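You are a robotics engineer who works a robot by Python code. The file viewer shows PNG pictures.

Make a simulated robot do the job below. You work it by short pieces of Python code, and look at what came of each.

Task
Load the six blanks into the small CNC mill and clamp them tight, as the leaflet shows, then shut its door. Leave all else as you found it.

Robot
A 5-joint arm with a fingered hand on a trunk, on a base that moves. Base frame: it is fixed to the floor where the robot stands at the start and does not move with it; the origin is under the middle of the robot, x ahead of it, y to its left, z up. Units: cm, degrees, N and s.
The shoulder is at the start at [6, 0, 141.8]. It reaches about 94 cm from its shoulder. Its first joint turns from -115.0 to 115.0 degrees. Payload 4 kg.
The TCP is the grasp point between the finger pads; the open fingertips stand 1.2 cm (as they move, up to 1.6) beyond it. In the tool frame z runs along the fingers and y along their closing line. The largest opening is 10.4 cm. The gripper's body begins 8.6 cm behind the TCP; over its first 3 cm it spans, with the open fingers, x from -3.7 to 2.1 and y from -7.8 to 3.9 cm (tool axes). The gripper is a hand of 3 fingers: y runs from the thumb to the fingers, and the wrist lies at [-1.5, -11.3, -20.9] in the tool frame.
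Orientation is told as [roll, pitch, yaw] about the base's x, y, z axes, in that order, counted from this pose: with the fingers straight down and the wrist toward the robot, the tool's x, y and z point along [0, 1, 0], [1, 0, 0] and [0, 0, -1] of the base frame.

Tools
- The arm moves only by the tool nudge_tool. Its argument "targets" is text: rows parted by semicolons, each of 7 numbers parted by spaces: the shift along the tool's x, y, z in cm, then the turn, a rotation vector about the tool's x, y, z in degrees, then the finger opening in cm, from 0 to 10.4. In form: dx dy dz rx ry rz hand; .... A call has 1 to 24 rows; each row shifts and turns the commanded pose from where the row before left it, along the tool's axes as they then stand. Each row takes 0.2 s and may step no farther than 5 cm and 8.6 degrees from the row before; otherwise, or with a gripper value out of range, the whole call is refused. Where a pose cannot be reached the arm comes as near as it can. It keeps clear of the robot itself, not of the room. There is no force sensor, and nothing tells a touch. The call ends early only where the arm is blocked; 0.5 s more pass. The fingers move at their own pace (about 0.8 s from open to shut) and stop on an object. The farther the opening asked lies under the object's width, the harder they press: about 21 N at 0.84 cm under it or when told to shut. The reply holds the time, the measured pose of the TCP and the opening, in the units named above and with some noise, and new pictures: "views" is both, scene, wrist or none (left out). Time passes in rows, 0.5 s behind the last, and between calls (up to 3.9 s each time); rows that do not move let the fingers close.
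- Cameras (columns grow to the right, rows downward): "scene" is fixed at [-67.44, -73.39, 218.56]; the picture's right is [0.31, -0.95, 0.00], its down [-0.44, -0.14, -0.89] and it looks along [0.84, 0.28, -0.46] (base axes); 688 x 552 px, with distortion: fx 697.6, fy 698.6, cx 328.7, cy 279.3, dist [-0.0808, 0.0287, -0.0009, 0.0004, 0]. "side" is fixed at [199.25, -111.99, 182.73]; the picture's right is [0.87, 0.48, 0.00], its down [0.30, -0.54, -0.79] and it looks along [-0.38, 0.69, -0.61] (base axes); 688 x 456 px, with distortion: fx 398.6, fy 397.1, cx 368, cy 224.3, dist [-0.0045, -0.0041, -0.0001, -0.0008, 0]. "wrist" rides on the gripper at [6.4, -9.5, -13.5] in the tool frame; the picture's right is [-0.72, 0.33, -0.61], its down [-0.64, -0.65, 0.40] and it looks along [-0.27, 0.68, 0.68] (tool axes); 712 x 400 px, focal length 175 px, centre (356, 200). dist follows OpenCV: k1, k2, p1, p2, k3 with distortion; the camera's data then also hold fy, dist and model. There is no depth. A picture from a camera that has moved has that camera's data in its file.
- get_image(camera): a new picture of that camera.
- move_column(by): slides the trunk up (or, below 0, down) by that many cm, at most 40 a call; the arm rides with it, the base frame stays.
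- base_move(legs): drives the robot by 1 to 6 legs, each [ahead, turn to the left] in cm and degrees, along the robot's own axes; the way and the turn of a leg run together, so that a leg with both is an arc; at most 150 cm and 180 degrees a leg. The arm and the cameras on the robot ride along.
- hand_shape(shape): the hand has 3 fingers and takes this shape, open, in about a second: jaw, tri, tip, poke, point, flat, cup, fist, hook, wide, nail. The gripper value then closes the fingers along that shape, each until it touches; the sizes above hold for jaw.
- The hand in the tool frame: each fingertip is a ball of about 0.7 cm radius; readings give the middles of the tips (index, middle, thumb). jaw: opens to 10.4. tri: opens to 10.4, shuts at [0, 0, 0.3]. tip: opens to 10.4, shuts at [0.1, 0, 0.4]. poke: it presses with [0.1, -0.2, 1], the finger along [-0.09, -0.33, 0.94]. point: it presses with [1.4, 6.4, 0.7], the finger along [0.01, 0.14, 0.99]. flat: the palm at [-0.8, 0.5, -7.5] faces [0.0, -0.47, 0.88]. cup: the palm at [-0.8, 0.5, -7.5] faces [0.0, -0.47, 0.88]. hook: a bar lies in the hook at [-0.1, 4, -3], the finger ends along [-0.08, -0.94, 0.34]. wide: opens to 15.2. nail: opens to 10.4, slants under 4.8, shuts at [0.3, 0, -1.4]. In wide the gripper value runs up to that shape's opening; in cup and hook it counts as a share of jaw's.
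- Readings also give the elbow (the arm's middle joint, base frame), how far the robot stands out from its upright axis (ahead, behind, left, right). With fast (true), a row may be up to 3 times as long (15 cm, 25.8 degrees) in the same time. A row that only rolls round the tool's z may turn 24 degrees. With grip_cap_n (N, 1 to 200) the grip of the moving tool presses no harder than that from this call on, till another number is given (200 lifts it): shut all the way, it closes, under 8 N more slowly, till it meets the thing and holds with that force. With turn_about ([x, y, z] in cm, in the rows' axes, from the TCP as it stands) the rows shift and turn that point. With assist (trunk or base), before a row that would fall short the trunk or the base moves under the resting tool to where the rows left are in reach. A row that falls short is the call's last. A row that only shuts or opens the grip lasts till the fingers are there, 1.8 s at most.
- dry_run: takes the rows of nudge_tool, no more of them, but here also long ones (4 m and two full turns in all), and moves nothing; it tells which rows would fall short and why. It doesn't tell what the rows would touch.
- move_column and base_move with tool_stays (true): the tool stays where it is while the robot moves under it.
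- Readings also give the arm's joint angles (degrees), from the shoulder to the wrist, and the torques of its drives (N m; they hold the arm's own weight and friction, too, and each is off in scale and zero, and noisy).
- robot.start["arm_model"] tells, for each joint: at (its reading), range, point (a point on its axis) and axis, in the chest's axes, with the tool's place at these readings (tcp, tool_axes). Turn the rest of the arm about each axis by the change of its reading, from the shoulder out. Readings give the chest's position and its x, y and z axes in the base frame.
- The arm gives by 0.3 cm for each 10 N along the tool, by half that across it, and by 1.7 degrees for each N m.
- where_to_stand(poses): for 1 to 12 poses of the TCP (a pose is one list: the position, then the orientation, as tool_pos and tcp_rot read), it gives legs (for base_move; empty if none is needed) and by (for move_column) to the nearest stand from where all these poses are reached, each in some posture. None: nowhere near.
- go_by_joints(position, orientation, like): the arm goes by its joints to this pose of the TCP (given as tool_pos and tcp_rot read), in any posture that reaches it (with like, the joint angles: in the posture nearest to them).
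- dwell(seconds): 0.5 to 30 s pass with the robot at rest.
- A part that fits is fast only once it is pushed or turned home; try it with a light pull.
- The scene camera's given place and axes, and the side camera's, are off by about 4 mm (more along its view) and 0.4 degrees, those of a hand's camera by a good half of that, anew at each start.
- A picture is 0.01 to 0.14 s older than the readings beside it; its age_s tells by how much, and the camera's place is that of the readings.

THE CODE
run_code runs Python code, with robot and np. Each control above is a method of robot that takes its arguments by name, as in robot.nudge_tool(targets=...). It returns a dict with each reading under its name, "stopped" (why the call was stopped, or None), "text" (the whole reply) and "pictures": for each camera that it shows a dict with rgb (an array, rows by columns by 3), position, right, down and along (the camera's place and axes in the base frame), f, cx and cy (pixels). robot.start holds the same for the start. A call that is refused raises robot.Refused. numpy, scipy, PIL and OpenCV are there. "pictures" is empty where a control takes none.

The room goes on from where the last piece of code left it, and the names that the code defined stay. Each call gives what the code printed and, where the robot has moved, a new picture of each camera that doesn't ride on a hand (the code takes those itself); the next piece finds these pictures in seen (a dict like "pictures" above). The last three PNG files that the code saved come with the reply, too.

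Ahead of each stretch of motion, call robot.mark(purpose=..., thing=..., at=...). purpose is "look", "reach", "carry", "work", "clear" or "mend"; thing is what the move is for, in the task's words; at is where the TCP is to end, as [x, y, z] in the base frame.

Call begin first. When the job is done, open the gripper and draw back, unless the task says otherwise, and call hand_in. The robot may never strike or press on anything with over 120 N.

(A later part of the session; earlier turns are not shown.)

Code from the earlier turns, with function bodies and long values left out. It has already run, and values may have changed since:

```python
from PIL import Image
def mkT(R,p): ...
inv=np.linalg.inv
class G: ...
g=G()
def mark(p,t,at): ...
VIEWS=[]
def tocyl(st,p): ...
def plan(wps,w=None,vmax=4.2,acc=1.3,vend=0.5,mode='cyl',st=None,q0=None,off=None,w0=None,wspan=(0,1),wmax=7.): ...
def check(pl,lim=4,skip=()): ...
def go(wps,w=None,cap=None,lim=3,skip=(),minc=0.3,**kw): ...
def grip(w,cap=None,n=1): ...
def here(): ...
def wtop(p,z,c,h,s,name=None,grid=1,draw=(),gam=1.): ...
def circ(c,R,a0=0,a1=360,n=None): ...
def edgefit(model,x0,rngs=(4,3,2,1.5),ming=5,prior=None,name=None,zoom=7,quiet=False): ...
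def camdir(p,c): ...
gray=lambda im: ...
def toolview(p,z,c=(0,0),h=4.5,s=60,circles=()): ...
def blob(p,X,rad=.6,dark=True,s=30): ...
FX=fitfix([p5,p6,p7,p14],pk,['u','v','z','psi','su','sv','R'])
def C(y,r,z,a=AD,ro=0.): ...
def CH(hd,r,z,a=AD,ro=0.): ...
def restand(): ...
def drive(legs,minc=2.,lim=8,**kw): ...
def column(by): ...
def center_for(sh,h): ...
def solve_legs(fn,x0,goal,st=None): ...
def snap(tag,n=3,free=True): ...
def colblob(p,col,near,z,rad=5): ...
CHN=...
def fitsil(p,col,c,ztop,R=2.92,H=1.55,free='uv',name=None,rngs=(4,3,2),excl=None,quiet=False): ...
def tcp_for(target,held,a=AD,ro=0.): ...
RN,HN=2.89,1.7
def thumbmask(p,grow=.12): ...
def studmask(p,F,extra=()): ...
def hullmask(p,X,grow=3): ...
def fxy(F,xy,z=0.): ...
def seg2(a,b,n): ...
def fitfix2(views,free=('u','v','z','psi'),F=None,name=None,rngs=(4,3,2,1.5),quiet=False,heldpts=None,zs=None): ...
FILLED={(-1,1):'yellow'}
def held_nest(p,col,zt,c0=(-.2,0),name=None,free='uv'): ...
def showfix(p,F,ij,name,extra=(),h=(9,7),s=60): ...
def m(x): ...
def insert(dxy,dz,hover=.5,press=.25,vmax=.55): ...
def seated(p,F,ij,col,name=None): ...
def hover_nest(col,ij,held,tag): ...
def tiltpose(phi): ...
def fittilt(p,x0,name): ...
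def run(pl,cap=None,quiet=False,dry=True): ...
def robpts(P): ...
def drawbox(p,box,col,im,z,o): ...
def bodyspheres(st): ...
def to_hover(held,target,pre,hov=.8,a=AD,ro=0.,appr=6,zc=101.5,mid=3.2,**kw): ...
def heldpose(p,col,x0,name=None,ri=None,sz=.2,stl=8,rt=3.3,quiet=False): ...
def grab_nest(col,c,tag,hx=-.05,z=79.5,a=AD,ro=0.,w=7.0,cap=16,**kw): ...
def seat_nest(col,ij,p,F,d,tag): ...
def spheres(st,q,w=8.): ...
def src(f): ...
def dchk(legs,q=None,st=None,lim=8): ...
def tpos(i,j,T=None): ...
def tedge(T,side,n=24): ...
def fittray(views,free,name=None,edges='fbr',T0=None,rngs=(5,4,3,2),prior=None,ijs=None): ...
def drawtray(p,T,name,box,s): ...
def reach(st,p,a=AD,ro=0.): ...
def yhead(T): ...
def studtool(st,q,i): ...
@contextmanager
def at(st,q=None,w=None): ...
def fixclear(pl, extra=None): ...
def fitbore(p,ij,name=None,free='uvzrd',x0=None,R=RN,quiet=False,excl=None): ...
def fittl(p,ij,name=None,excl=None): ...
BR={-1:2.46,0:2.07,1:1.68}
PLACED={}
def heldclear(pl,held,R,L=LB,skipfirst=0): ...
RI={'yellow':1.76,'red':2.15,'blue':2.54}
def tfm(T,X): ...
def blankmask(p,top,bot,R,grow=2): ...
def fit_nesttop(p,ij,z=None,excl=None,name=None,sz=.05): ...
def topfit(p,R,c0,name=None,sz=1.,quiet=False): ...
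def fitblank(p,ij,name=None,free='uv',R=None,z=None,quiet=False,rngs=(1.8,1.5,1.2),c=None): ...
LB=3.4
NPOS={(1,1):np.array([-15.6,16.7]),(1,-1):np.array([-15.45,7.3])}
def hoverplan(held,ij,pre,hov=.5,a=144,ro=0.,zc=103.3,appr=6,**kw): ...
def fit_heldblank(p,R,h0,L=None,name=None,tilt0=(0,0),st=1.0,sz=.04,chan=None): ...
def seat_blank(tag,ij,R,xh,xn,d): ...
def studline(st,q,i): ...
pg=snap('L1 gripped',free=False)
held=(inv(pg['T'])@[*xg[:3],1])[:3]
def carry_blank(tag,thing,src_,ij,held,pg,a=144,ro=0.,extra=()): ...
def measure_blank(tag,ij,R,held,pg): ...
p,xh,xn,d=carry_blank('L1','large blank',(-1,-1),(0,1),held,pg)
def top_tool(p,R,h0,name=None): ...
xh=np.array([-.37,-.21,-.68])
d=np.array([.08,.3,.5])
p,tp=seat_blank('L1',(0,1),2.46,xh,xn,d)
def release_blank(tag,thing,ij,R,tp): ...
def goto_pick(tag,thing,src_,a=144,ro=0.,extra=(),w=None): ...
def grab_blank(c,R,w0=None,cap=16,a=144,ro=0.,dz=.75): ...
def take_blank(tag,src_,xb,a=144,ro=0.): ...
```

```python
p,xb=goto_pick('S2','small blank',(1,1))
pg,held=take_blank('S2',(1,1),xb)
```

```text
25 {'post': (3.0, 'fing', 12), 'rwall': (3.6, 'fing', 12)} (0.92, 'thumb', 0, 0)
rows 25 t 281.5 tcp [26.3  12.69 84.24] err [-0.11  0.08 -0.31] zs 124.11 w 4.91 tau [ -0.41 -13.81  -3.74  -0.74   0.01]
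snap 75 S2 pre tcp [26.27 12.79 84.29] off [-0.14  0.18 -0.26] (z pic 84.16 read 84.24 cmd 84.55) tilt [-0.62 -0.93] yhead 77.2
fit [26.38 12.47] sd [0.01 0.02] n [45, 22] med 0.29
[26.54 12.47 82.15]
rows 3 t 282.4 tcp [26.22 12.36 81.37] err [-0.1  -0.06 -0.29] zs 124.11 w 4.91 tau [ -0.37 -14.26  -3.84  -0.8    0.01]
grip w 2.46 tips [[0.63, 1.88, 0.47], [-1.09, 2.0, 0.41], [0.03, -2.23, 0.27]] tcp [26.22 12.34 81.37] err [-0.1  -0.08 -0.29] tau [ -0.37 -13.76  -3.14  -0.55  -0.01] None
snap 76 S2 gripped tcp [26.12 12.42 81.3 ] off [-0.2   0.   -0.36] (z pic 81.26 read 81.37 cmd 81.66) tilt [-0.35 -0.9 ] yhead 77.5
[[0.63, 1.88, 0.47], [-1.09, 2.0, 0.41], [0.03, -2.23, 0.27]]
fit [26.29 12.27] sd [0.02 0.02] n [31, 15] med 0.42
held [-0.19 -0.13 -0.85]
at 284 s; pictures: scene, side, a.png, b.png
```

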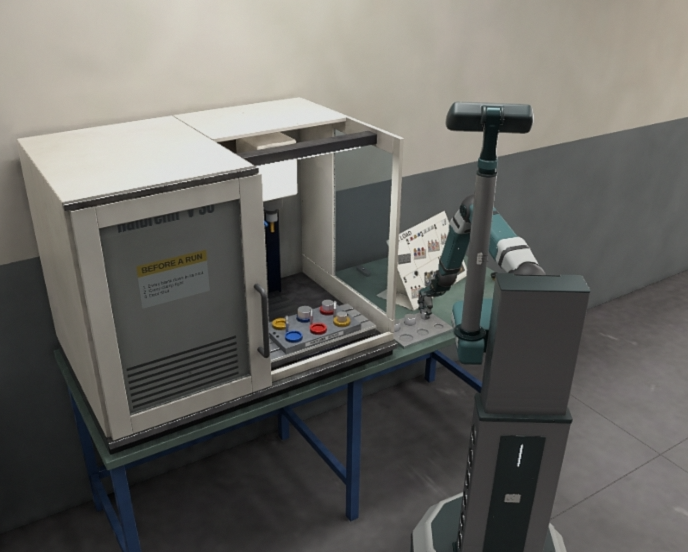

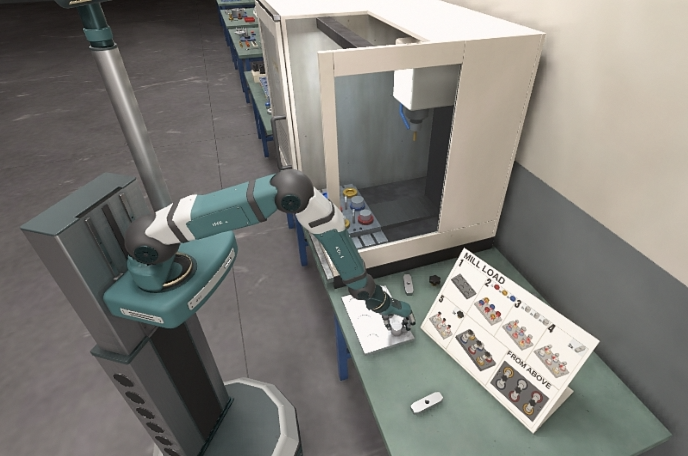

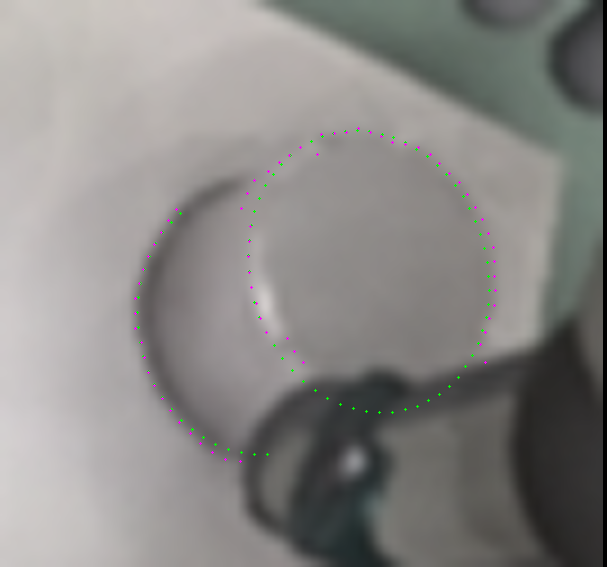

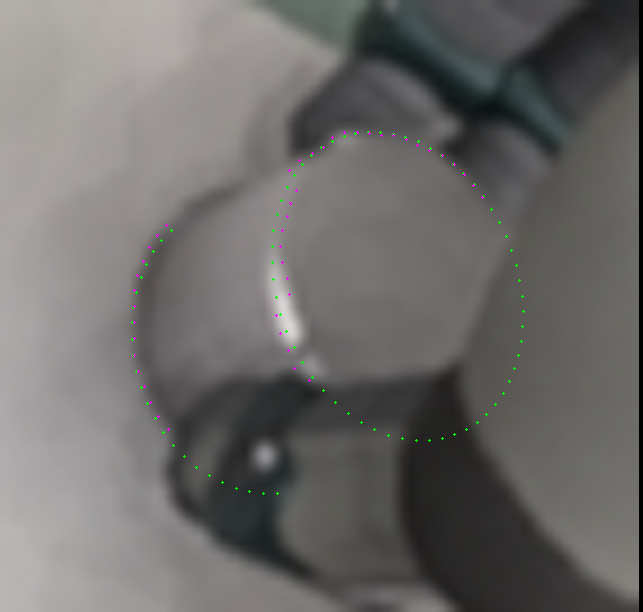

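```python
held=held+[-.1,0,.04]
p,xh,xn,d=carry_blank('S2','small blank',(1,1),(-1,1),held,pg)
```

```text
29 {'rwall': (4.3, 'fing', 11), 'post': (3.7, 'fing', 11)} (1.83, 'thumb', -1, 28) (2.15, 'stud-1', 24)
rows 29 t 290.5 tcp [-35.08  16.55  96.86] err [-0.08  0.05 -0.1 ] zs 124.11 w 2.34 tau [ -0.65 -17.68  -8.52  -0.74   0.03]
snap 77 S2 hover tcp [-35.19  16.56  96.88] off [-0.19  0.07 -0.08] (z pic 96.88 read 96.86 cmd 96.96) tilt [ 0.41 -0.58] yhead 127.9
[[0.65, 1.74, 0.38], [-1.04, 1.93, 0.41], [0.03, -2.23, 0.27]]
fit [-0.29 -0.04 -0.81  2.24  1.73  3.18] sd [0.03 0.04 0.04 0.82 0.64 0.08] n [23, 21, 16] med 0.19
fit [-34.78  16.2   94.03   1.77] sd [0.01 0.04 0.09 0.02] n [26, 9, 11] med 0.12
top [-34.94  16.71  97.69] bot [-34.91  16.53  94.52] bot - nest [-0.13  0.32  0.48] nest was [-34.75  16.63]
at 290 s; pictures: scene, side, a.png, b.png, c.png
```

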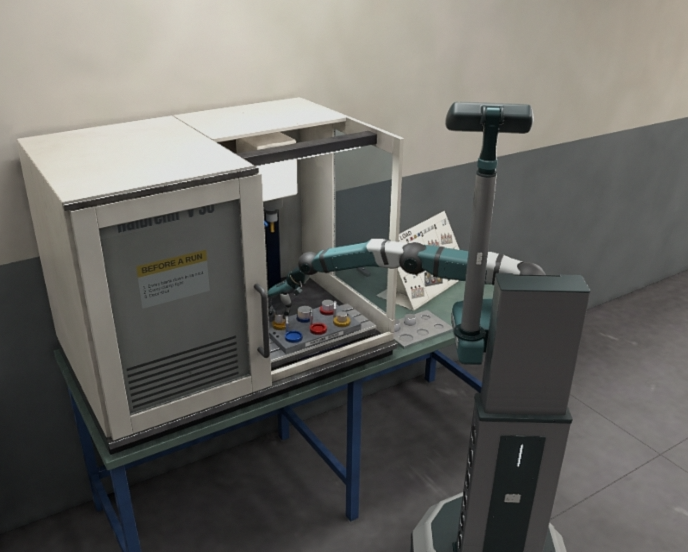

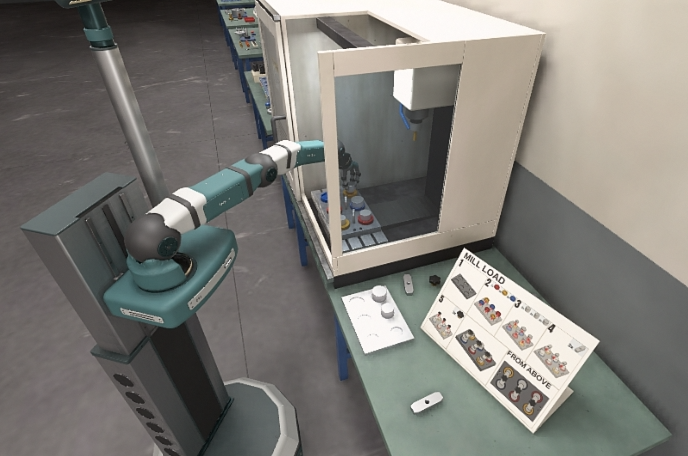

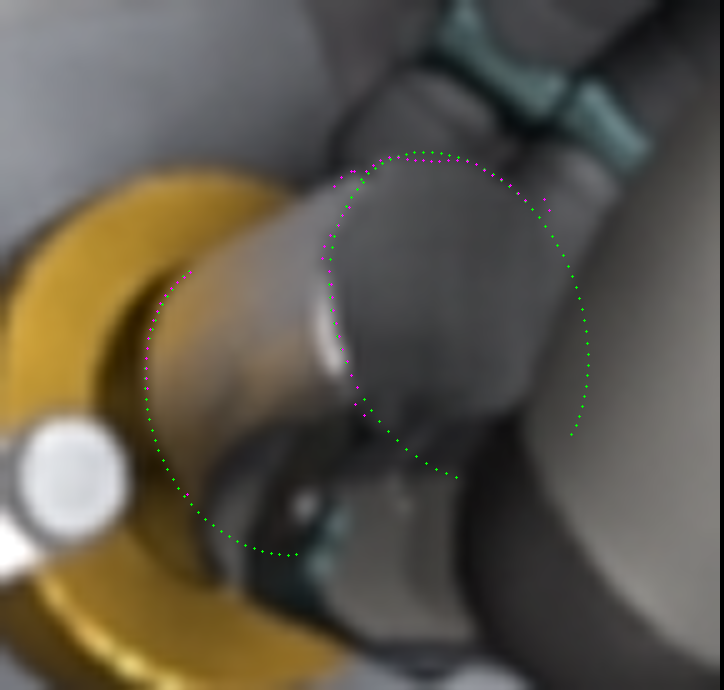

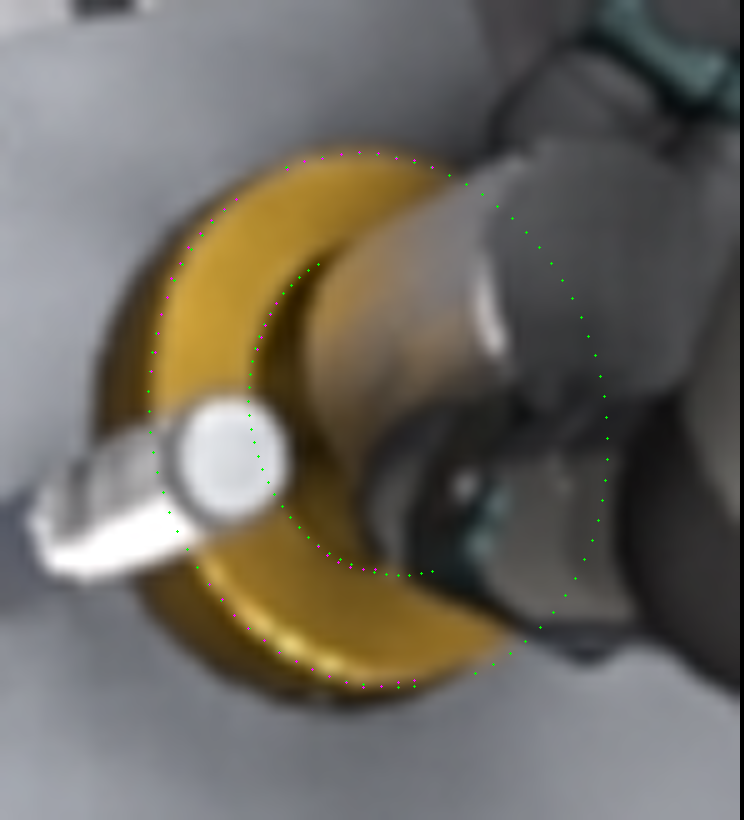

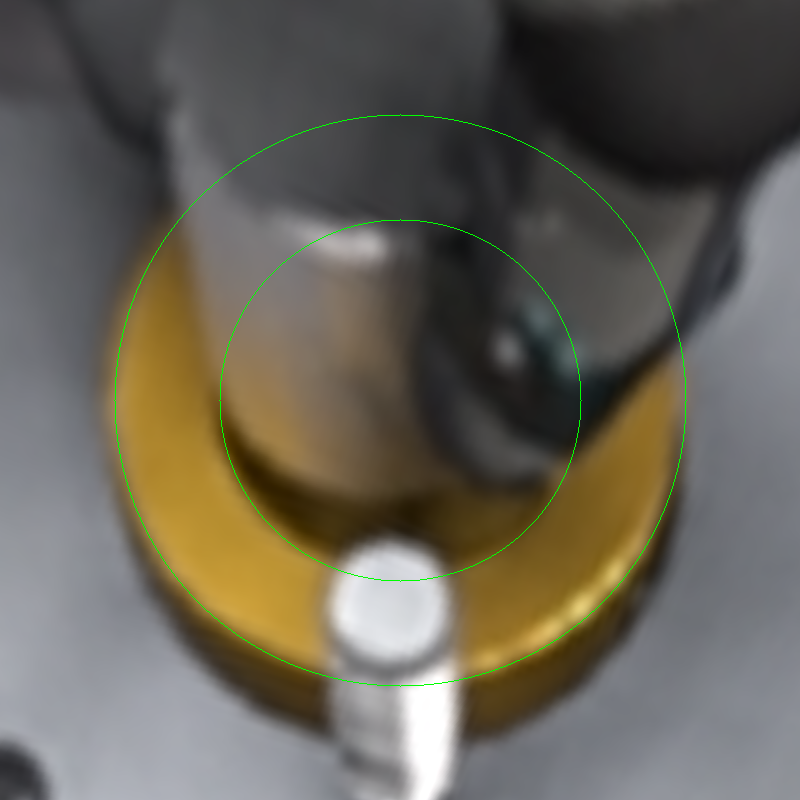

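```python
def seat_blank(tag,ij,R,xh,xn,d):
    insert(-d[:2],d[2]+.72,hover=d[2],press=0,vmax=.42)
    p=snap(tag+' in',free=False); print(g.tips.tolist())
    tp=topfit(p,R,(p['T']@[*xh[:3],1])[:3],None,sz=.01); print('in hand',(inv(p['T'])@[*tp,1])[:3],'was',xh[:3],'top above nest %.2f'%(tp[2]-93.68))
    i1=wtop(p,93.72,xn[:2],4,90,None,grid=0,draw=[(xn[0],xn[1],2.86),(xn[0],xn[1],R+.12)]); i2=np.array(Image.fromarray(p['rgb'][185:295,280:390]).resize((720,720),Image.BICUBIC))
    Image.fromarray(np.hstack([i1,i2])).save('a.png'); return p,tp
xn[:3]=[-34.78,16.4,93.7]; d=np.array([-.13,.3,.56])
p,tp=seat_blank('S2',(-1,1),1.68,xh,xn,d)
```

```text
rows 4 t 291.5 tcp [-34.97  16.24  95.53] err [-0.1   0.05 -0.15] zs 124.11 w 2.4 tau [ -0.56 -17.99  -8.36  -0.9    0.04]
snap 78 S2 in tcp [-35.07  16.28  95.5 ] off [-0.2   0.08 -0.18] (z pic 95.49 read 95.53 cmd 95.68) tilt [ 0.38 -0.55] yhead 128.0
[[0.65, 1.74, 0.38], [-1.04, 1.93, 0.41], [0.03, -2.23, 0.27]]
fit [-34.82  16.47  96.31] sd [0.02 0.03 0.01] n [39] med 0.42
in hand [-0.31 -0.01 -0.81] was [-0.29 -0.04 -0.81] top above nest 2.63
at 292 s; pictures: scene, side, a.png
```

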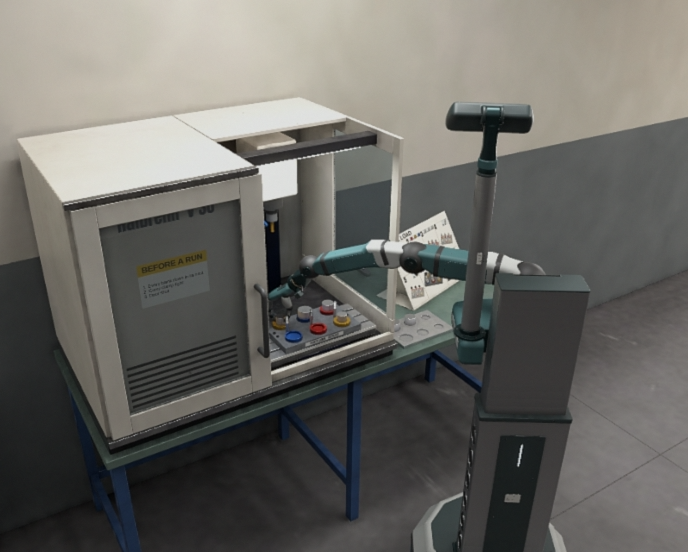

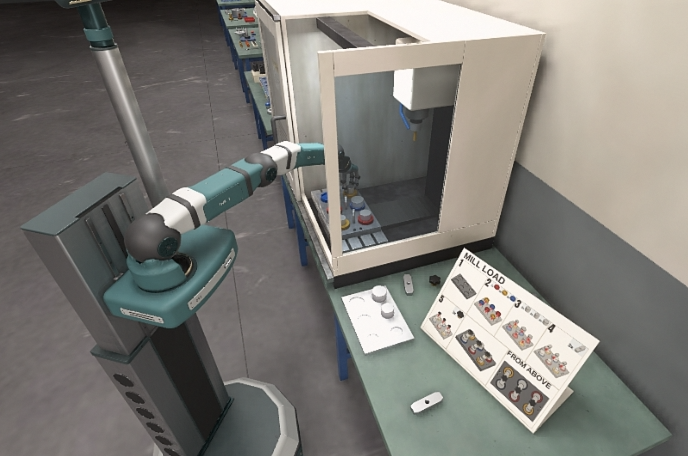

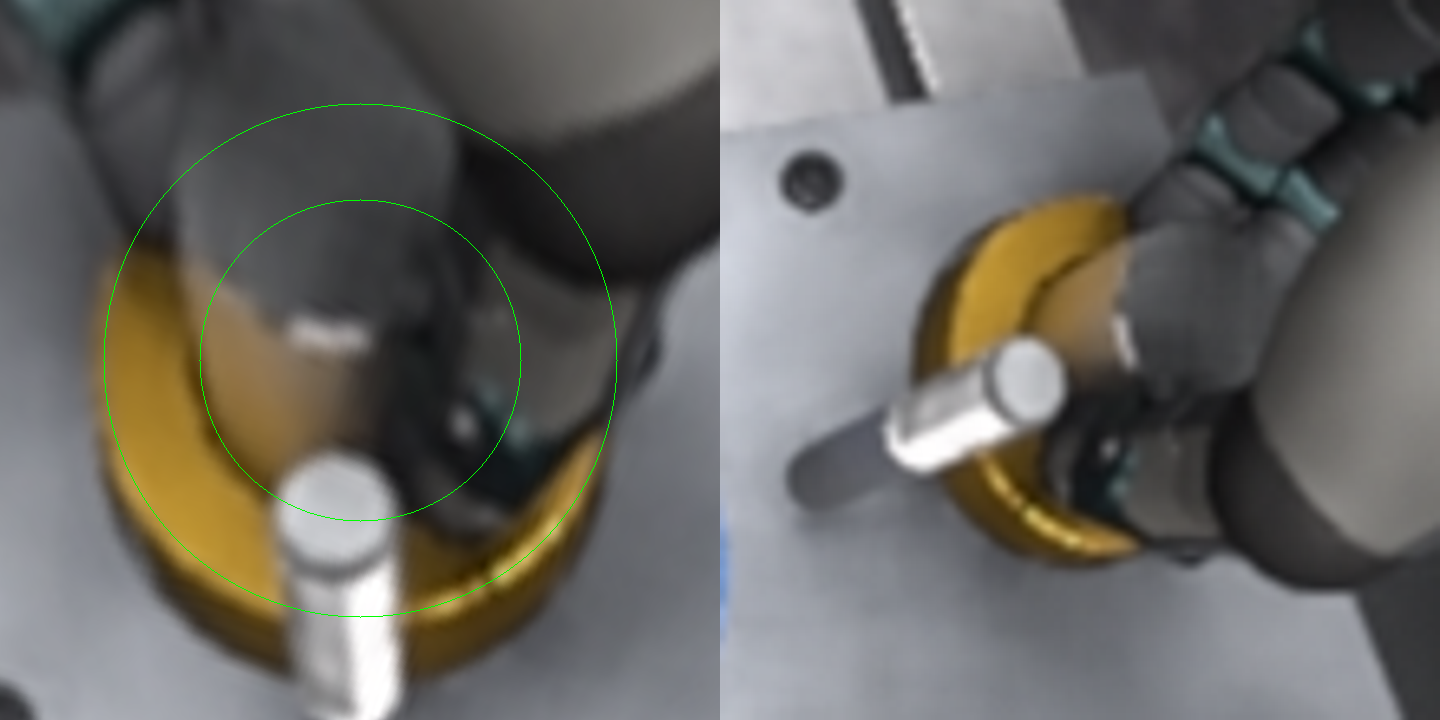

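```python
release_blank('S2','small blank',(-1,1),1.68,tp)
p,xb=goto_pick('L2','large blank',(-1,1),extra=[CH(90.5,50,89,144)])
Image.fromarray(p['rgb']).save('b.png')
```

```text
grip w 4.22 tips [[0.57, 2.97, 0.38], [-1.12, 2.8, 0.39], [0.05, -3.03, 0.3]] tcp [-34.9   16.24  95.73] err [-0.03  0.05  0.05] tau [ -0.45 -17.09  -8.13  -0.69   0.  ] None
snap 79 S2 released tcp [-35.    16.28  95.68] off [-0.13  0.09 -0.  ] (z pic 95.66 read 95.73 cmd 95.68) tilt [ 0.28 -0.54] yhead 127.9
fit [-34.81  17.03  95.41] sd [0.02 0.11 0.15] n [49] med 0.25
moved [ 0.01  0.56 -0.9 ]
24 {'rwall': (1.9, 'cam', 23), 'post': (2.1, 'cam', 23)} (1.35, 'thumb', -1, 0)
rows 24 t 297.8 tcp [10.74 12.47 84.26] err [-0.05  0.04 -0.29] zs 124.11 w 6.3 tau [ -0.61 -13.97  -3.7   -0.75   0.04]
snap 80 L2 pre tcp [10.63 12.53 84.36] off [-0.15  0.11 -0.19] (z pic 84.30 read 84.26 cmd 84.55) tilt [-0.14 -1.02] yhead 92.7
fit [10.77 12.41] sd [0.02 0.02] n [40, 21] med 0.52
[10.94 12.33 82.15]
at 298 s; pictures: scene, side, c.png, a.png, b.png
```

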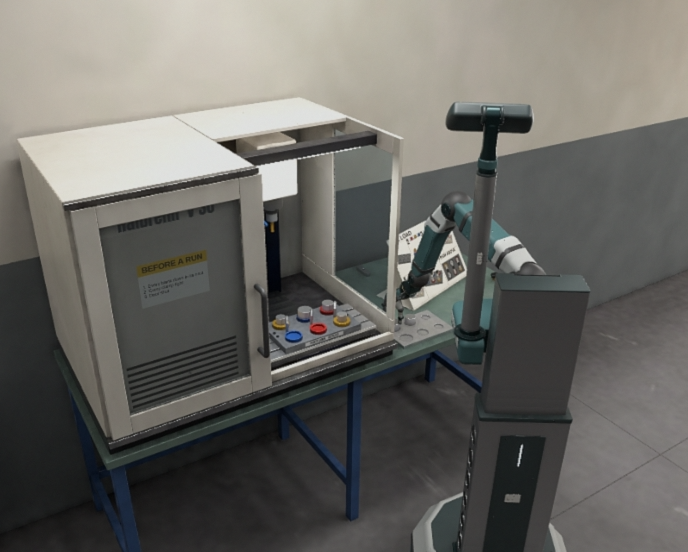

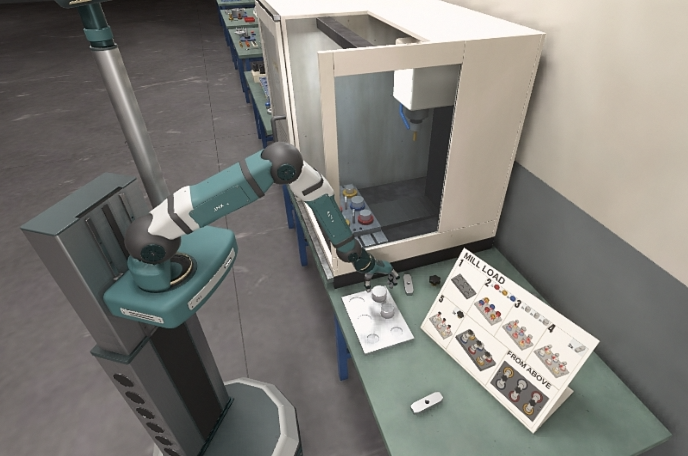

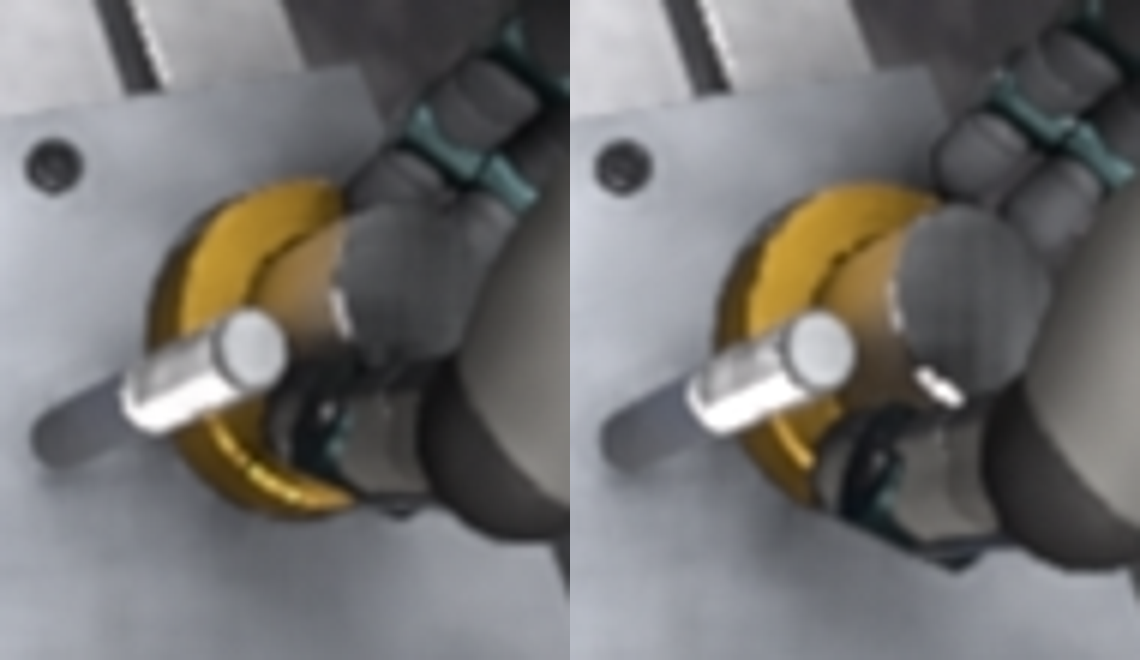

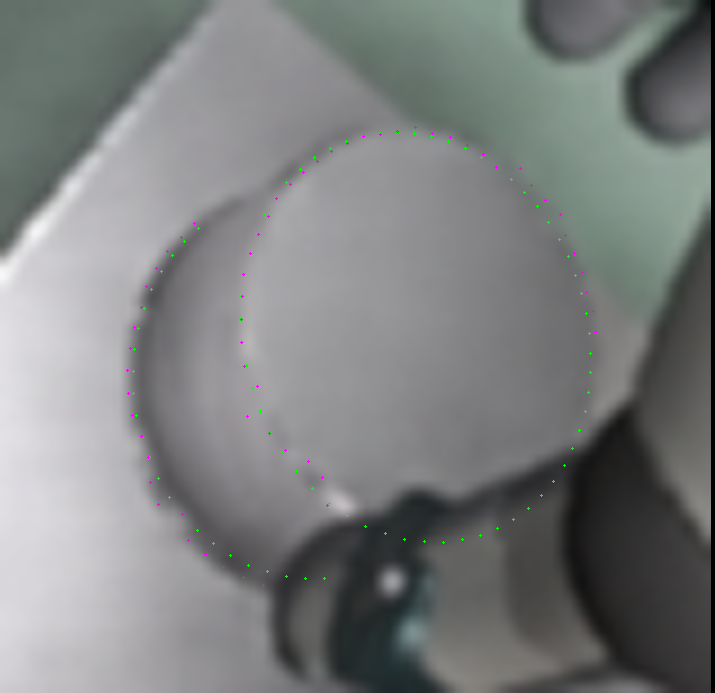

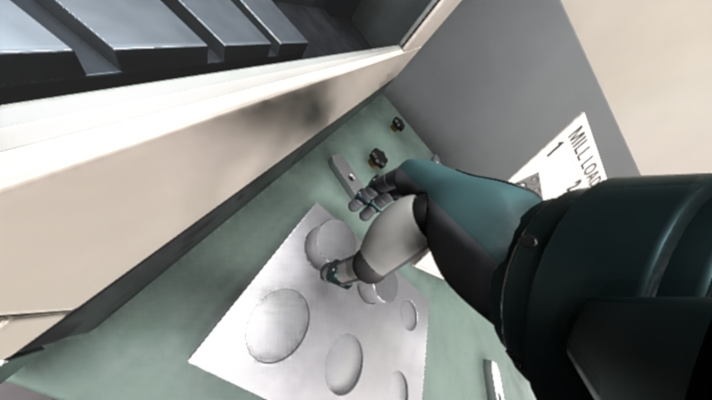

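```python
pg,held=take_blank('L2',(-1,1),xb)
held=held+[-.1,0,.04]
p,xh,xn,d=carry_blank('L2','large blank',(-1,1),(-1,-1),held,pg,extra=[CH(91.5,52,89.5,144)])
```

```text
near {'rwall': (1.8, 'cam', 2), 'post': (2.0, 'cam', 2)}
rows 3 t 298.8 tcp [10.61 12.52 81.41] err [-0.09  0.14 -0.18] zs 124.11 w 6.3 tau [ -0.24 -13.81  -3.74  -0.81  -0.02]
grip w 4.28 tips [[0.55, 2.72, 0.42], [-1.05, 2.78, 0.25], [-0.04, -3.03, 0.32]] tcp [10.62 12.4  81.32] err [-0.08  0.03 -0.27] tau [ -0.19 -14.71  -5.82  -1.38   0.04] None
snap 81 L2 gripped tcp [10.54 12.47 81.39] off [-0.16  0.09 -0.2 ] (z pic 81.43 read 81.32 cmd 81.59) tilt [-0.22 -0.96] yhead 92.7
[[0.55, 2.72, 0.42], [-1.05, 2.78, 0.25], [-0.04, -3.03, 0.32]]
fit [10.74 12.39] sd [0.02 0.02] n [30, 16] med 0.35
held [-0.19 -0.1  -0.76]
24 {'rwall': (1.7, 'cam', 0), 'post': (1.9, 'cam', 0)} (1.2, 'fing', -1, 23) (1.86, 'stud-1', 24)
rows 24 t 305.0 tcp [-34.95   6.84  96.87] err [-0.02 -0.12 -0.19] zs 124.10 w 4.12 tau [ -0.61 -16.85  -7.55  -0.98   0.04]
snap 82 L2 hover tcp [-35.09   6.97  96.99] off [-0.17  0.02 -0.08] (z pic 97.04 read 96.87 cmd 97.06) tilt [ 0.65 -0.63] yhead 132.6
[[0.55, 2.72, 0.42], [-1.13, 2.79, 0.33], [-0.12, -3.01, 0.37]]
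fit [-0.39  0.01 -0.73 -0.53  1.69  3.41] sd [0.02 0.03 0.04 0.52 0.37 0.03] n [22, 22, 28] med 0.09
fit [-34.75   7.38  93.67   2.86] sd [0.02 0.03 0.06 0.02] n [23, 0, 20] med 0.16
top [-34.82   7.25  97.72] bot [-34.88   7.17  94.31] bot - nest [-0.13 -0.21  0.65] nest was [-34.7    7.14]
at 305 s; pictures: scene, side, a.png, b.png, c.png
```

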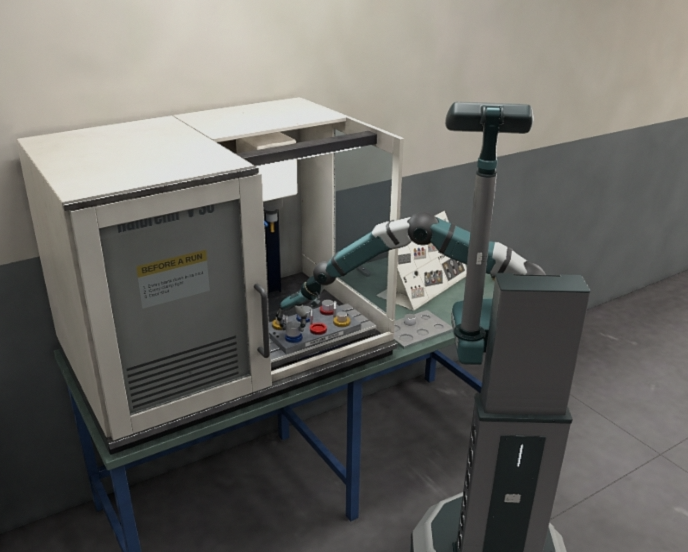

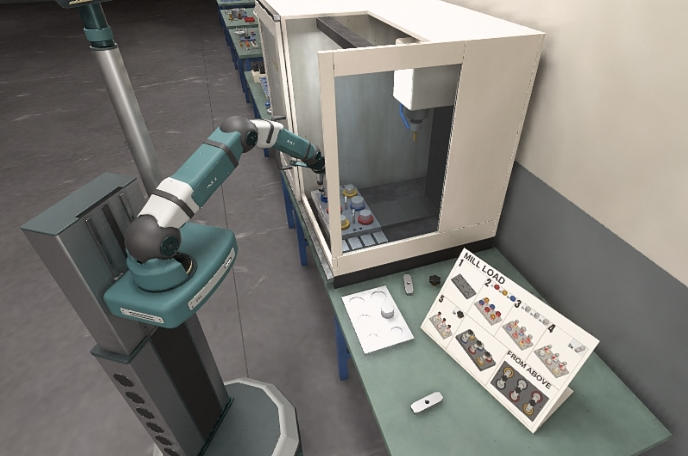

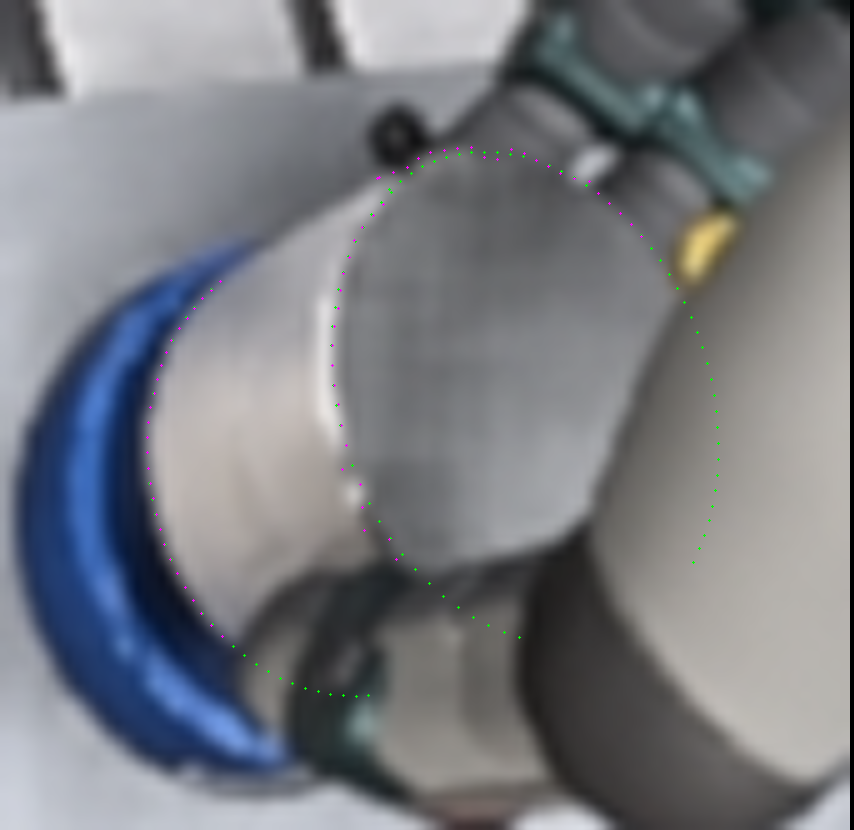

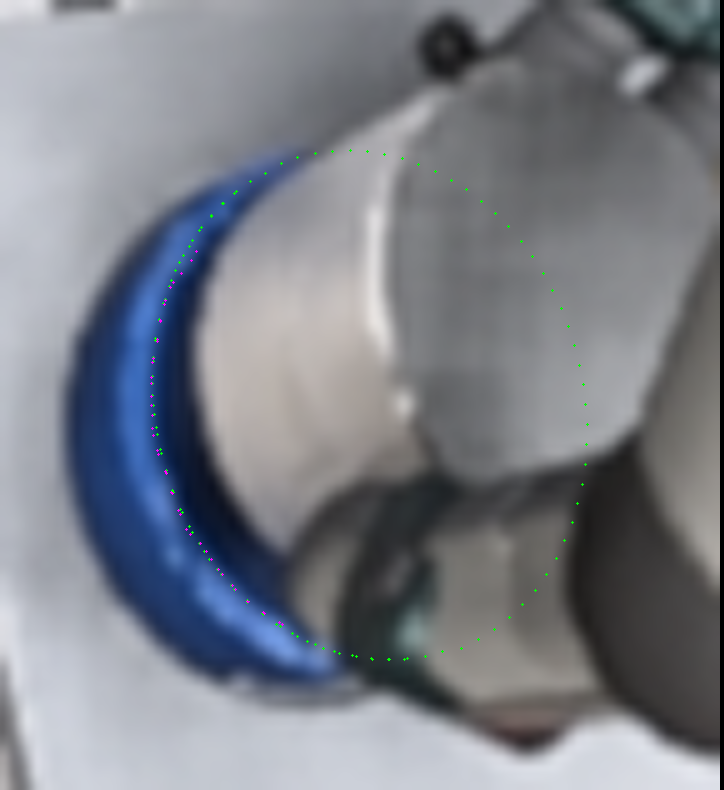

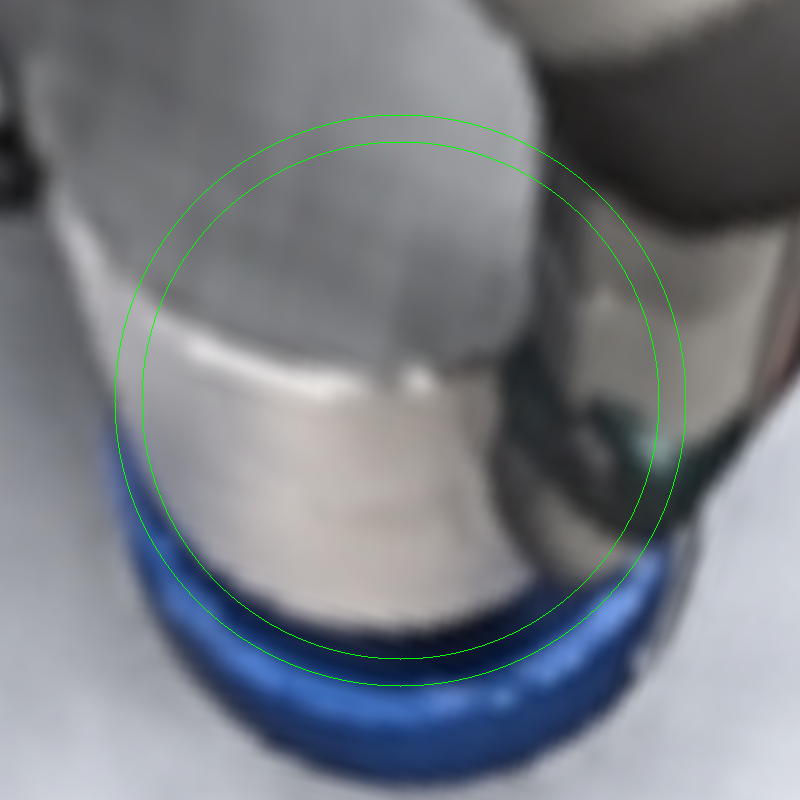

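```python
def fit_nesttop(p,ij,z=None,excl=None,name=None,sz=.01):
    col=FILLED[ij]; c=np.r_[NPOS[ij],93.72]; a=camdir(p,c); p['mask']=thumbmask(p); ex=studmask(p,FX)|excl
    def m(x): return [(p,circ(x[:3],RN-.01,a-70,a+70,36),dict(ming=4,excl=ex,chan=gray,sign=-1)),(p,circ(x[:3],RN+.02,a+85,a+275,40),dict(chan=CHN[col],sign=-1,ming=3,excl=ex)),(p,circ(x[:3],x[3],a-80,a+80,36),dict(ming=3,excl=ex,chan=gray,sign=1))]
    x=edgefit(m,[c[0],c[1],z or c[2],RI[col]+.04],rngs=(4,3,2,1.5),prior=lambda x:np.array([(x[2]-(z or c[2]))/sz,(x[3]-RI[col]-.04)/.05])*.4,name=name,zoom=10); p.pop('mask'); return x
xh,top,bot=fit_heldblank(p,2.46,held,LB,None,[-1.5,0],st=1.2)
xn=fit_nesttop(p,(-1,-1),93.74,blankmask(p,top,bot,2.46,1),'b.png'); d=bot-xn[:3]; print(d)
```

```text
fit [-0.39  0.01 -0.73 -0.52  1.69  3.41] sd [0.02 0.03 0.04 0.51 0.37 0.03] n [22, 22, 28] med 0.09
fit [-34.72   7.    93.74   2.56] sd [0.01 0.01 0.01 0.01] n [32, 3, 26] med 0.14
[-0.15  0.17  0.57]
at 305 s; pictures: b.png
```

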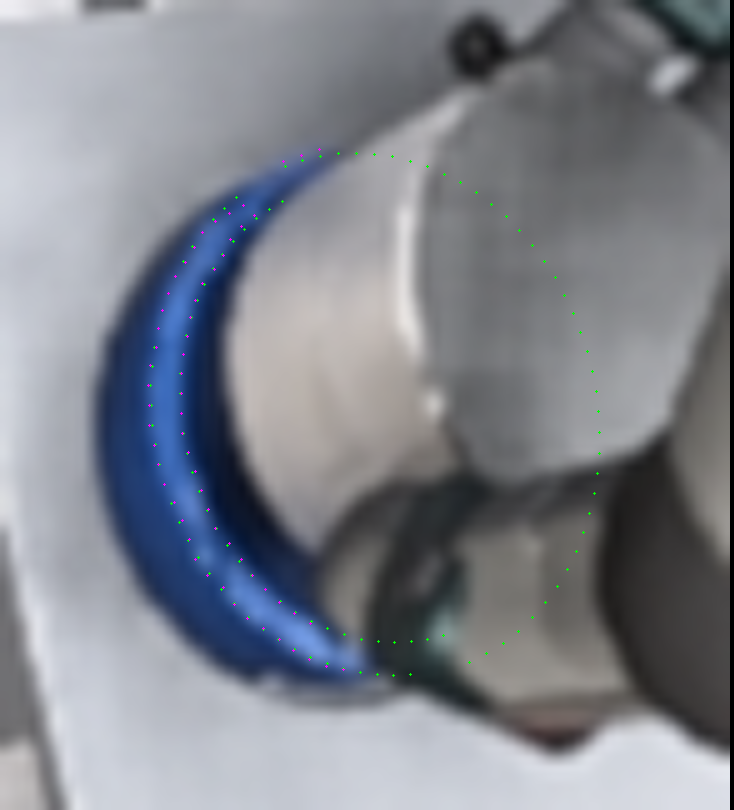

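```python
p,tp=seat_blank('L2',(-1,-1),2.46,xh,xn,d)
```

```text
rows 4 t 306.2 tcp [-34.72   6.75  95.8 ] err [ 0.04 -0.03  0.03] zs 124.10 w 4.1 tau [ -0.47 -16.69  -7.49  -0.97   0.01]
snap 83 L2 in tcp [-34.86   6.77  95.72] off [-0.1  -0.01 -0.05] (z pic 95.68 read 95.80 cmd 95.77) tilt [ 0.61 -0.56] yhead 132.6
[[0.55, 2.72, 0.42], [-1.13, 2.79, 0.33], [0.14, -2.97, 0.27]]
fit [-34.66   7.01  96.45] sd [0.02 0.02 0.01] n [39] med 0.50
in hand [-0.31  0.03 -0.73] was [-0.39  0.01 -0.73] top above nest 2.77
at 306 s; pictures: scene, side, a.png
```

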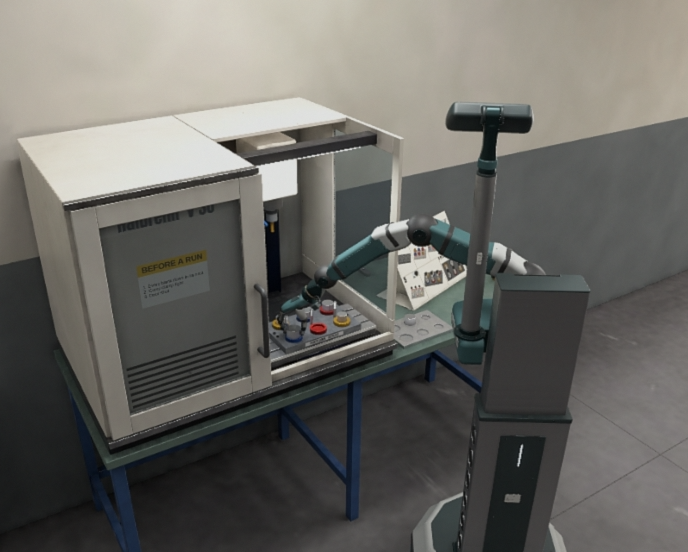

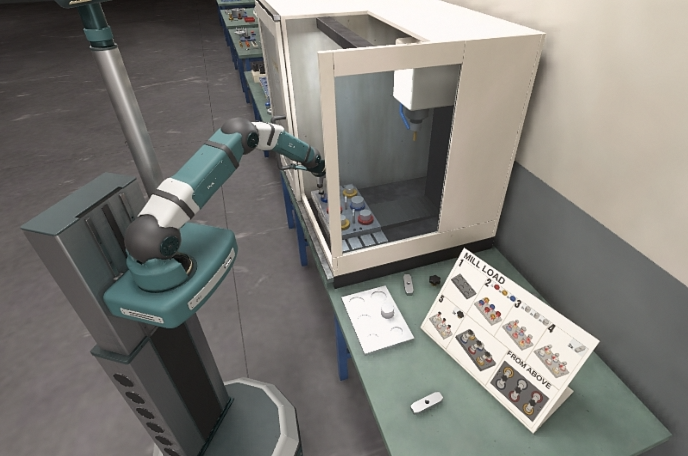

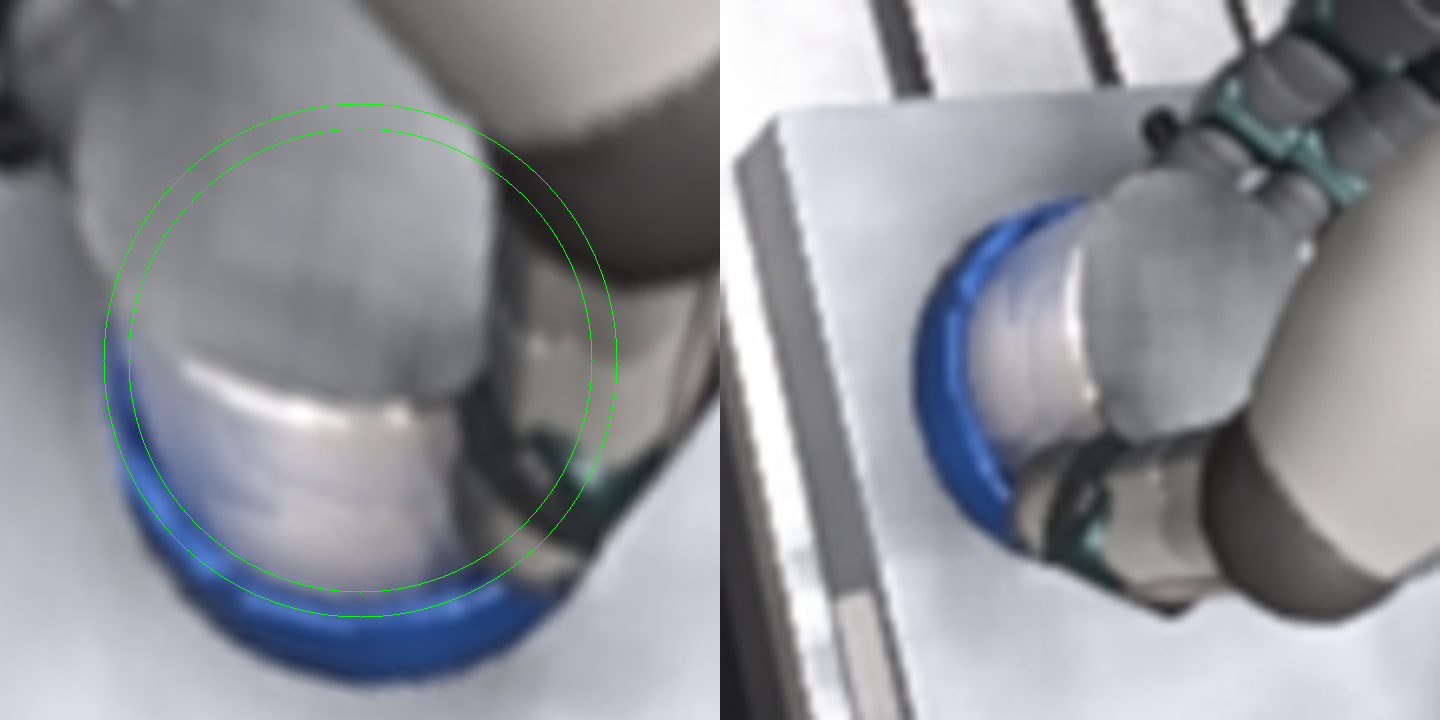

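```python
release_blank('L2','large blank',(-1,-1),2.46,tp)
aT,rT=143.8,-6.6
p,xb=goto_pick('M2','medium blank',(0,1),aT,rT)
pg,held=take_blank('M2',(0,1),xb,aT,rT)
```

```text
grip w 5.8 tips [[0.64, 3.61, 0.4], [-0.97, 3.56, 0.52], [0.15, -3.78, 0.34]] tcp [-34.83   6.58  95.73] err [-0.07 -0.21 -0.04] tau [ -0.44 -15.56  -6.97  -0.67   0.  ] None
snap 84 L2 released tcp [-34.92   6.8   95.75] off [-0.15  0.01 -0.02] (z pic 95.76 read 95.73 cmd 95.77) tilt [ 0.57 -0.5 ] yhead 132.6
fit [-34.86   7.33  95.6 ] sd [0.04 0.08 0.11] n [45] med 0.27
moved [-0.2   0.31 -0.86]
23 {'post': (2.8, 'fing', 12), 'rwall': (3.3, 'fing', 12)} (1.07, 'fing', -1, 0)
rows 23 t 312.3 tcp [18.34 12.51 84.24] err [-0.25  0.01 -0.29] zs 124.13 w 5.71 tau [ -0.16 -13.38  -4.07  -0.62  -0.01]
snap 85 M2 pre tcp [18.27 12.55 84.28] off [-0.32  0.06 -0.26] (z pic 84.14 read 84.24 cmd 84.53) tilt [ 3.6  -0.94] yhead 90.7
fit [18.68 12.22] sd [0.02 0.02] n [41, 22] med 0.41
[18.74 12.4  82.15]
rows 3 t 313.3 tcp [18.79 12.26 81.33] err [-0.04  0.01 -0.31] zs 124.13 w 5.71 tau [ -0.74 -13.7   -3.62  -0.81   0.04]
grip w 3.39 tips [[0.6, 2.43, 0.39], [-1.11, 2.29, 0.37], [0.0, -2.62, 0.3]] tcp [18.77 12.25 81.29] err [-0.06  0.   -0.35] tau [ -0.4  -13.85  -4.29  -0.79   0.01] None
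snap 86 M2 gripped tcp [18.7  12.35 81.24] off [-0.13  0.1  -0.4 ] (z pic 81.22 read 81.29 cmd 81.64) tilt [ 3.81 -0.91] yhead 90.6
[[0.6, 2.43, 0.39], [-1.11, 2.29, 0.37], [0.0, -2.62, 0.3]]
fit [18.62 12.17] sd [0.02 0.02] n [31, 17] med 0.25
held [ 0.02 -0.19 -0.91]
at 314 s; pictures: scene, side, c.png, a.png, b.png
```

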